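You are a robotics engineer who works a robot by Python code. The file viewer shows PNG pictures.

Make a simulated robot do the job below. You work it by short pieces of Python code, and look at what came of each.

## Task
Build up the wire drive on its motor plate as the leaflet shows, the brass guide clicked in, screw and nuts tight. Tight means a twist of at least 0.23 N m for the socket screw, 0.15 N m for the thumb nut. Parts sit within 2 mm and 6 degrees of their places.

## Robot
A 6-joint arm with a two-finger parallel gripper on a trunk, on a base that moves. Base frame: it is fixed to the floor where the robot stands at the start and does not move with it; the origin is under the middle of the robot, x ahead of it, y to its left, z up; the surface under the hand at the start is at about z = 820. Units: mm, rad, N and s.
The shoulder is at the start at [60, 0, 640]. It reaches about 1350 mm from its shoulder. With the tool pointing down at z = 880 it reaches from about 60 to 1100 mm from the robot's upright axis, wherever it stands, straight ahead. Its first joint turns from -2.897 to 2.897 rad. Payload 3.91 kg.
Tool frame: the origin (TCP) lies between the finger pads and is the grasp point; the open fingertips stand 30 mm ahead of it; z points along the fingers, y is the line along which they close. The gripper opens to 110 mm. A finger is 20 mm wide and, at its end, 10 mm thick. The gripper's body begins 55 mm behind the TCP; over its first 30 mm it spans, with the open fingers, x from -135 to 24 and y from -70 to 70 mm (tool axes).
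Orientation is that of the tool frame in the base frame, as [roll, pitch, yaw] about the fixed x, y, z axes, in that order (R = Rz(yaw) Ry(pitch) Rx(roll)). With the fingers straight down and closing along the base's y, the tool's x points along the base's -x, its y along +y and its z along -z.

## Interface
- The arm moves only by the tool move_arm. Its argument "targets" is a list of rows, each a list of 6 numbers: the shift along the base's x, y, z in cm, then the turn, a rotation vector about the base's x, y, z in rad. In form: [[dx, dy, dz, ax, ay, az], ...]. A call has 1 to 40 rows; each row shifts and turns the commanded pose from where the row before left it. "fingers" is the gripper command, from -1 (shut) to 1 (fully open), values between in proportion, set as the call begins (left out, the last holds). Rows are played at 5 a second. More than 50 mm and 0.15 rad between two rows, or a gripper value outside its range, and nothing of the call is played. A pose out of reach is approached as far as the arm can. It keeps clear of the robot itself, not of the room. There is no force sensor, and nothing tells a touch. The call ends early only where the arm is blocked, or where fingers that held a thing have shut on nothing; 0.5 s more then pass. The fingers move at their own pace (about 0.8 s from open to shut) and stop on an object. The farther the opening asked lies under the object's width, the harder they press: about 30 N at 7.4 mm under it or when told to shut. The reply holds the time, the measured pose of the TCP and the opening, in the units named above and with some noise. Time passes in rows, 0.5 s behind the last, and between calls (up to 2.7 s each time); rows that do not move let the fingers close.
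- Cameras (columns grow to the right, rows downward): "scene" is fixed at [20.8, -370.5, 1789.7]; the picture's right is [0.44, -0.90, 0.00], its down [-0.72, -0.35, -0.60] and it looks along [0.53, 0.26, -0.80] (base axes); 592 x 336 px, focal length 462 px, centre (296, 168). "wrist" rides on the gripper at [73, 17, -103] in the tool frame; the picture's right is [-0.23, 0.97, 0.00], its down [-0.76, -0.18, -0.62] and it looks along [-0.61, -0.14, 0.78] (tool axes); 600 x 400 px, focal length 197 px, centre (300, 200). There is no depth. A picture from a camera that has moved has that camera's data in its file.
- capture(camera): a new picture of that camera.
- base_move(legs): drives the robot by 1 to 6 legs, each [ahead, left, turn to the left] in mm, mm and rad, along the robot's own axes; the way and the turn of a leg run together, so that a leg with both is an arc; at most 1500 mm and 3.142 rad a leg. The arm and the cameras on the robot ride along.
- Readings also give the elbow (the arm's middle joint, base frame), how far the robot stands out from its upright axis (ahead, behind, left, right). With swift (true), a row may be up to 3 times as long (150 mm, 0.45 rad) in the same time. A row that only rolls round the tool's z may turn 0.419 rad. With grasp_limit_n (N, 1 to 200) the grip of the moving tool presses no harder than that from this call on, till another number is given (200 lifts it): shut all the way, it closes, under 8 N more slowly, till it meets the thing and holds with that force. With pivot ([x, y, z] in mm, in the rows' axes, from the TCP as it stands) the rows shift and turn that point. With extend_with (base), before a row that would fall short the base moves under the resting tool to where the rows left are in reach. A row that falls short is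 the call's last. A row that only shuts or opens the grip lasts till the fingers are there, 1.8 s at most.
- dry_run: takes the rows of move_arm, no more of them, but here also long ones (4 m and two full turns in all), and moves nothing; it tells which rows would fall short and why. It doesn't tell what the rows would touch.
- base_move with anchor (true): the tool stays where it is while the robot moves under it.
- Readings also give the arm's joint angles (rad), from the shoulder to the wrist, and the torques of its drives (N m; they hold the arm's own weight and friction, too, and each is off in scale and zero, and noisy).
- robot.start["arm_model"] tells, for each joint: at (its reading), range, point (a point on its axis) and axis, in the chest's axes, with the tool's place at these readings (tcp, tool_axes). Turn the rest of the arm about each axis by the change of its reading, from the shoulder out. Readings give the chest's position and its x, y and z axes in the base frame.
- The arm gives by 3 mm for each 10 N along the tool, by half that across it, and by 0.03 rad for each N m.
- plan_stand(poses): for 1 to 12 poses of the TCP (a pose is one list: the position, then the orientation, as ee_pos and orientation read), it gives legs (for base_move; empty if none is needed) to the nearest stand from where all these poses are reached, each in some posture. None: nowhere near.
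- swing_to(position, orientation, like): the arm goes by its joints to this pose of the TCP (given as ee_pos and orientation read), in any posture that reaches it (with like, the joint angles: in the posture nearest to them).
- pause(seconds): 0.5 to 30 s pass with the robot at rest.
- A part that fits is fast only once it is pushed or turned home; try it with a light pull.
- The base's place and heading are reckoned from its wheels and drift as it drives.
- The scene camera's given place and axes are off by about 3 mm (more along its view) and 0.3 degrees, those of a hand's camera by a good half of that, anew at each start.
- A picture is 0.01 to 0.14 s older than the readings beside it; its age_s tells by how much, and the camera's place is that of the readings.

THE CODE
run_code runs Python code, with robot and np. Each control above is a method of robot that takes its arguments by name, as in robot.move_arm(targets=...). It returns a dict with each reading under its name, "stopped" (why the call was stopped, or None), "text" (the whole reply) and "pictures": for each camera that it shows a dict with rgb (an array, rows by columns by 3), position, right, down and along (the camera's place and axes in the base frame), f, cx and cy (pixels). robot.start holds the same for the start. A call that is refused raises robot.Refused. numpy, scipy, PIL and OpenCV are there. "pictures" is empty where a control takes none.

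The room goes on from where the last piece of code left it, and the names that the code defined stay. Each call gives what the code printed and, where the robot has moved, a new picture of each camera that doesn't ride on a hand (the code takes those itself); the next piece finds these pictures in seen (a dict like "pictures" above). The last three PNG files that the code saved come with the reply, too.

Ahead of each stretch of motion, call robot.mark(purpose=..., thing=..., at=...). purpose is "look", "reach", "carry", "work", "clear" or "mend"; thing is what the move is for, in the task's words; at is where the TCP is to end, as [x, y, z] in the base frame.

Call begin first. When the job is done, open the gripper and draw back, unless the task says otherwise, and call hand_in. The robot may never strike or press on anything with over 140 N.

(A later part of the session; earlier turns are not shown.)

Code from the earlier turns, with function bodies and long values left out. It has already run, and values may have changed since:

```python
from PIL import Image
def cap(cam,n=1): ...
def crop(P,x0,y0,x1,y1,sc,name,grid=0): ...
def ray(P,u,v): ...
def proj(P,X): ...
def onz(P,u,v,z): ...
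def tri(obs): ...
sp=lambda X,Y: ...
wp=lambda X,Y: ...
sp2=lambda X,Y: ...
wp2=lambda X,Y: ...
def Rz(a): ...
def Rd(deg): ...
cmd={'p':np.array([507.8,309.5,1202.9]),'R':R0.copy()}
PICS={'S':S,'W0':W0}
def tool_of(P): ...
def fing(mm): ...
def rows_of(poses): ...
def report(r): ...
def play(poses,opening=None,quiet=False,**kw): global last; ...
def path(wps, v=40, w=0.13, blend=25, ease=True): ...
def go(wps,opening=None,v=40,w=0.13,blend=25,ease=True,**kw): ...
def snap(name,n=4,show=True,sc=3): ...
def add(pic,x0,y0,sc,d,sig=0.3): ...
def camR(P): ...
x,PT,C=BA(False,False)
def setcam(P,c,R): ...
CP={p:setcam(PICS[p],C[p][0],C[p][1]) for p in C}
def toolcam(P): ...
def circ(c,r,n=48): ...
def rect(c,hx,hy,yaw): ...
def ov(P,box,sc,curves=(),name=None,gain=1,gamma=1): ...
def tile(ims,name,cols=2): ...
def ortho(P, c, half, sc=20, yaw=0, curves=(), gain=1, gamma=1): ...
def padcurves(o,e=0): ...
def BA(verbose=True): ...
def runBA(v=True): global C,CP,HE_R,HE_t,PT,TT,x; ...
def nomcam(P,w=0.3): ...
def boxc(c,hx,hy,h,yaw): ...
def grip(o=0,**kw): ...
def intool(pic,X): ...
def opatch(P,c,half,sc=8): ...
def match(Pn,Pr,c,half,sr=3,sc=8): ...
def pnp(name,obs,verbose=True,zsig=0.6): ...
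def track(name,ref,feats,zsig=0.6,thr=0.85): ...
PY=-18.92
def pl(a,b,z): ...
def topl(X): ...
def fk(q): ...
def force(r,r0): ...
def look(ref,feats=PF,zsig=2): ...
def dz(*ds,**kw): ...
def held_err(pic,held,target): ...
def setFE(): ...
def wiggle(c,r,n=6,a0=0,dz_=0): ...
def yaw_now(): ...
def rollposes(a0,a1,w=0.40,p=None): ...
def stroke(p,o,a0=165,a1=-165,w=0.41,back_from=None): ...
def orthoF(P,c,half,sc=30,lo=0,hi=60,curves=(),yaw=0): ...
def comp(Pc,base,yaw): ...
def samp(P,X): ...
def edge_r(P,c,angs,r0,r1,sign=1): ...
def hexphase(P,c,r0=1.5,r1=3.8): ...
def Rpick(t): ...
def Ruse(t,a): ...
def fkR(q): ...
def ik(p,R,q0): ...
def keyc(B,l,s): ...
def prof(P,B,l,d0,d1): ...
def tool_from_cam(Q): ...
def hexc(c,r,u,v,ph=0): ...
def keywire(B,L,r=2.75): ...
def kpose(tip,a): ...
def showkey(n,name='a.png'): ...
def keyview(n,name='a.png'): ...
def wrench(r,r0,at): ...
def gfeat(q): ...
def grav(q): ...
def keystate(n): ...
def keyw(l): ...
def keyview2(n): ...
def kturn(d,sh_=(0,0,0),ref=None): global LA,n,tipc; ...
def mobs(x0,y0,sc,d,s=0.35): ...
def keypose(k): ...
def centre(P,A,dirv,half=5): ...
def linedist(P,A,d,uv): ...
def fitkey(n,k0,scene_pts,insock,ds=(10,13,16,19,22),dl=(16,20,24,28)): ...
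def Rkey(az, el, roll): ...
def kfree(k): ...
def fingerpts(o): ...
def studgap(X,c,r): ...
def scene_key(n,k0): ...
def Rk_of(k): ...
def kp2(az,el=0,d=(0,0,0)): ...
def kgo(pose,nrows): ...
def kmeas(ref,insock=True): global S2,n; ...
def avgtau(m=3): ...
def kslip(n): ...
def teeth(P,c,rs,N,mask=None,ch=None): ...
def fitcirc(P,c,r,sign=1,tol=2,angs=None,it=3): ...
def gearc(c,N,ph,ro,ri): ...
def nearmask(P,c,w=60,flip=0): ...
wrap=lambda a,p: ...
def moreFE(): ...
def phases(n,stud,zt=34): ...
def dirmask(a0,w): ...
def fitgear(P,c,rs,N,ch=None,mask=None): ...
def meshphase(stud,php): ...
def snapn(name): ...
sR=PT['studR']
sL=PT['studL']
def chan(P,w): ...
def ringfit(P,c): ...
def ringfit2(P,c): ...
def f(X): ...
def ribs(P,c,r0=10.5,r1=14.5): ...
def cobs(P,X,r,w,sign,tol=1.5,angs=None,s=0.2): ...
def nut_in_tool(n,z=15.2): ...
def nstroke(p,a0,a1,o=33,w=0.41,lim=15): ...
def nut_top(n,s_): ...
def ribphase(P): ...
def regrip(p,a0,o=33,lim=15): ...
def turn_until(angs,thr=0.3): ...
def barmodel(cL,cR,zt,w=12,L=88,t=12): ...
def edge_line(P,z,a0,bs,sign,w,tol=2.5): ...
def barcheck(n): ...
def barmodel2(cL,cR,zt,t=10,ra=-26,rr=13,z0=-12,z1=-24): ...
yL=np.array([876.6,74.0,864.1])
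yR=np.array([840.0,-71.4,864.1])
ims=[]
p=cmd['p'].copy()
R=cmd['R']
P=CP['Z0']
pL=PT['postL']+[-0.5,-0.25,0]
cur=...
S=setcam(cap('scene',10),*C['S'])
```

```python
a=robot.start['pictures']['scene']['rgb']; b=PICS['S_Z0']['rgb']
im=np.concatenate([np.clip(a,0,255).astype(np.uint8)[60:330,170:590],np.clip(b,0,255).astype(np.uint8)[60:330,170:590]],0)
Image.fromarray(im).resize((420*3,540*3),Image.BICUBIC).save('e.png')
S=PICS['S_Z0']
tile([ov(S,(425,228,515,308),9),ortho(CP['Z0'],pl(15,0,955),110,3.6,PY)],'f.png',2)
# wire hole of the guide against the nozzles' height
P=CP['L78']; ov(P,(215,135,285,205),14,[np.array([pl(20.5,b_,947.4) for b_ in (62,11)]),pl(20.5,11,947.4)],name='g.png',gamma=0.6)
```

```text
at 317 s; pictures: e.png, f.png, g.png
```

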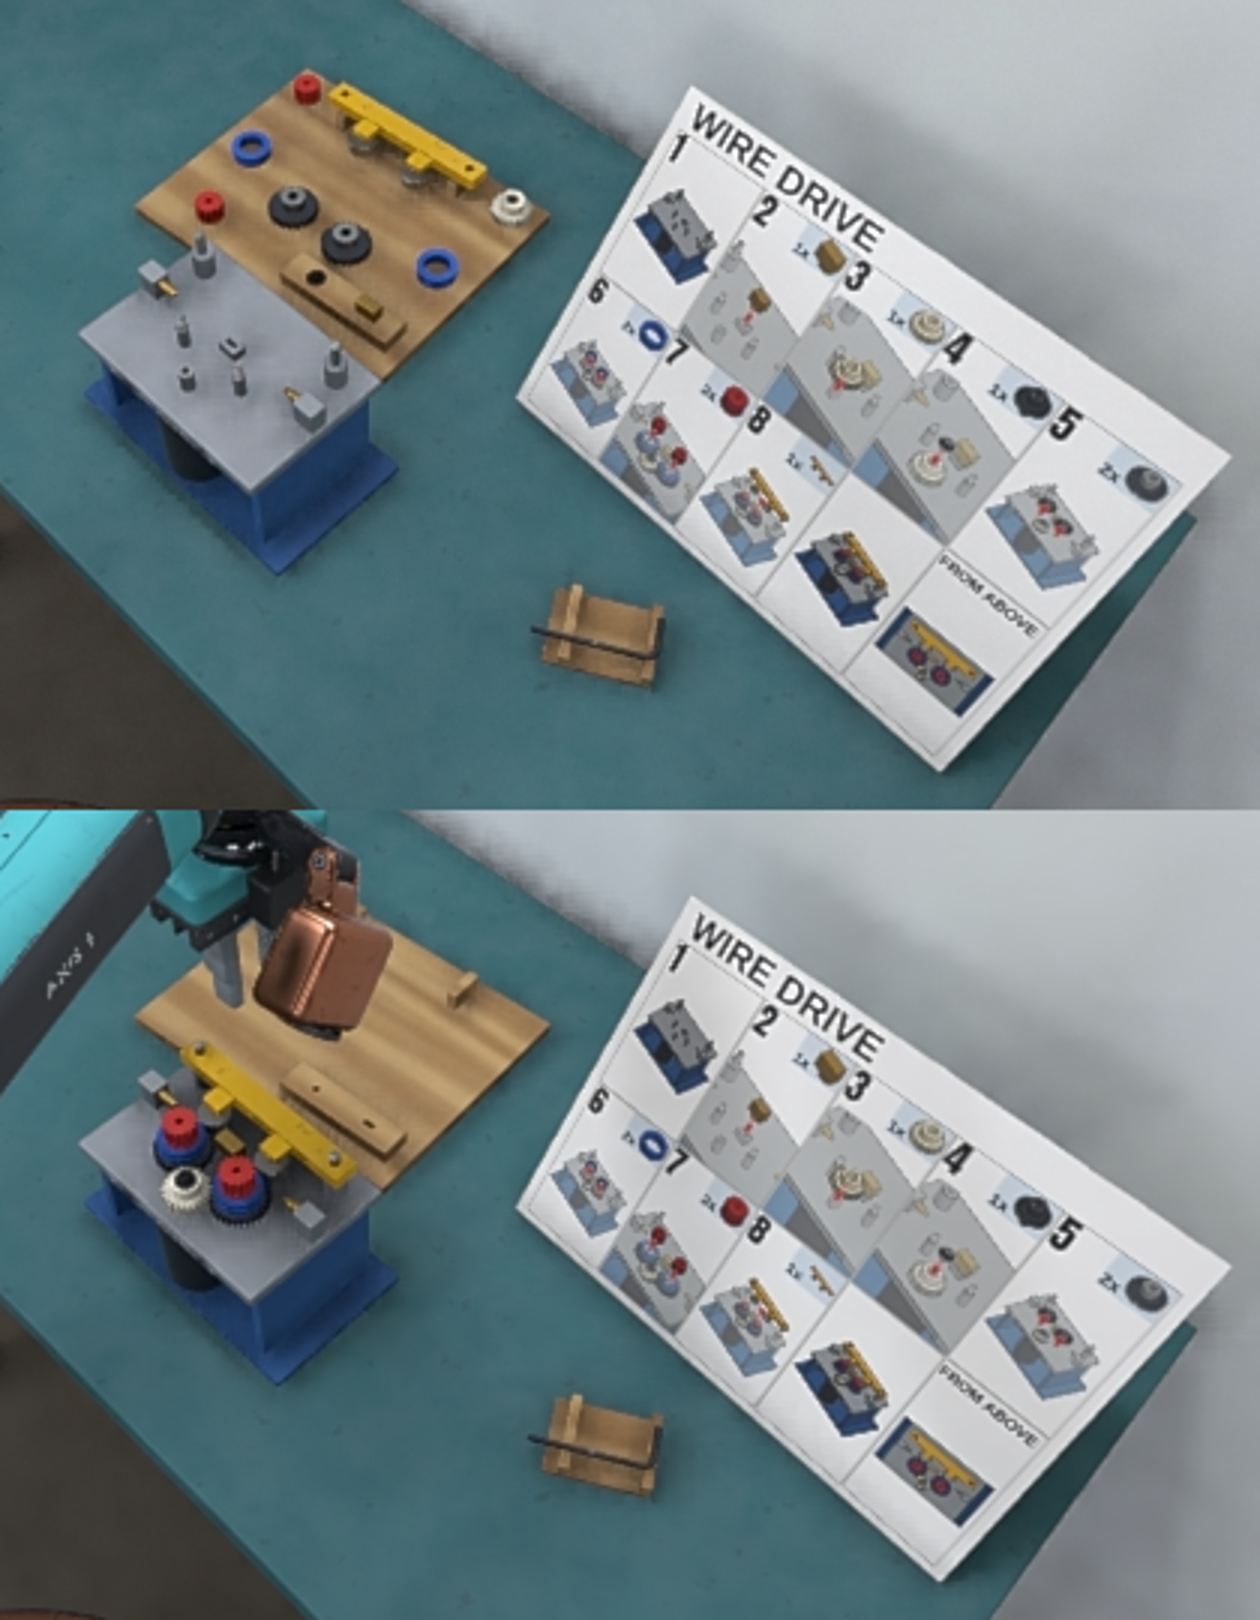

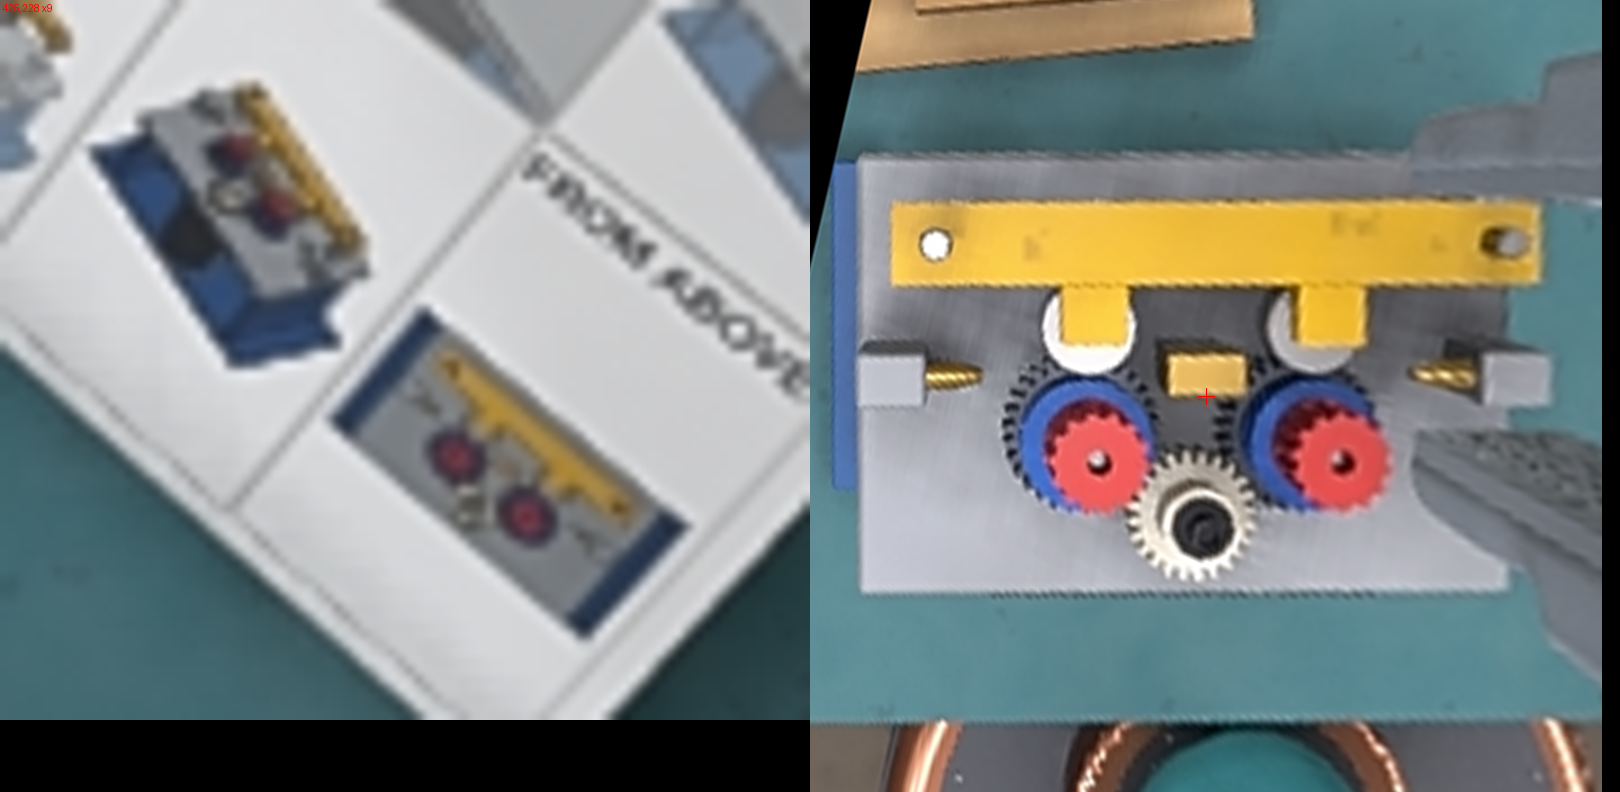

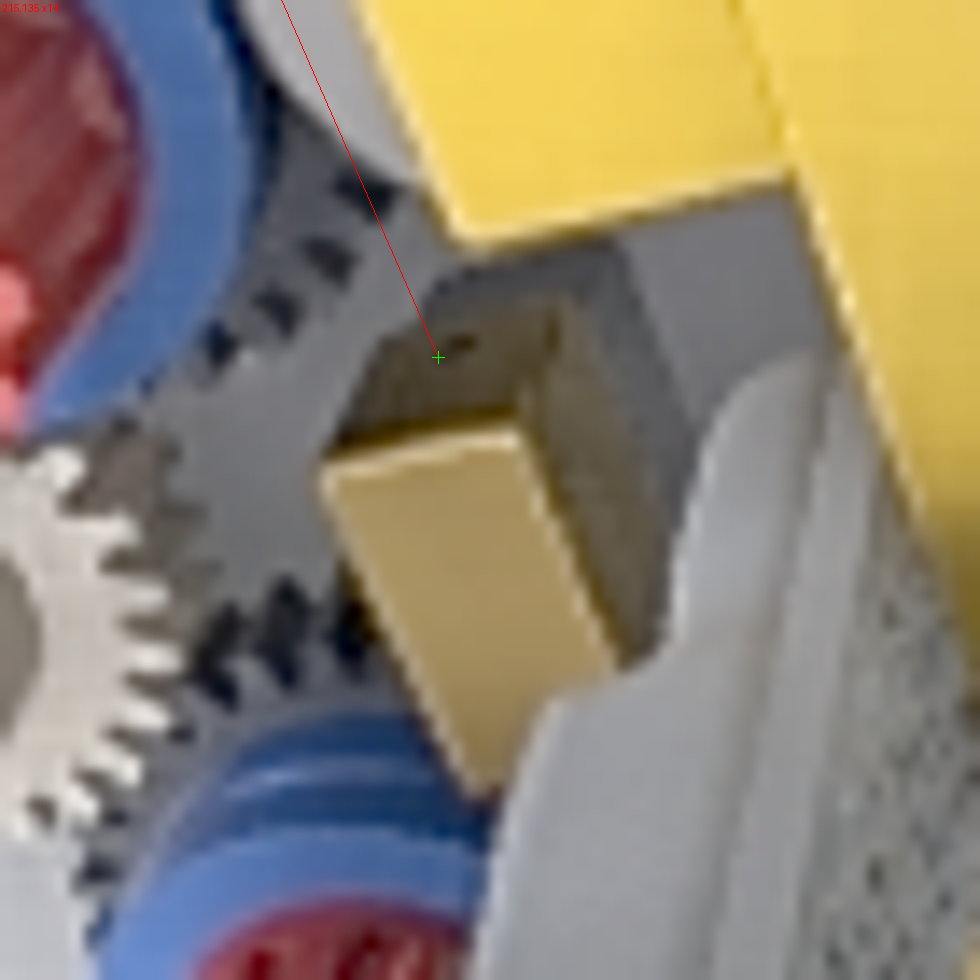

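Request:
hand_in()

```text
Handed in.
```

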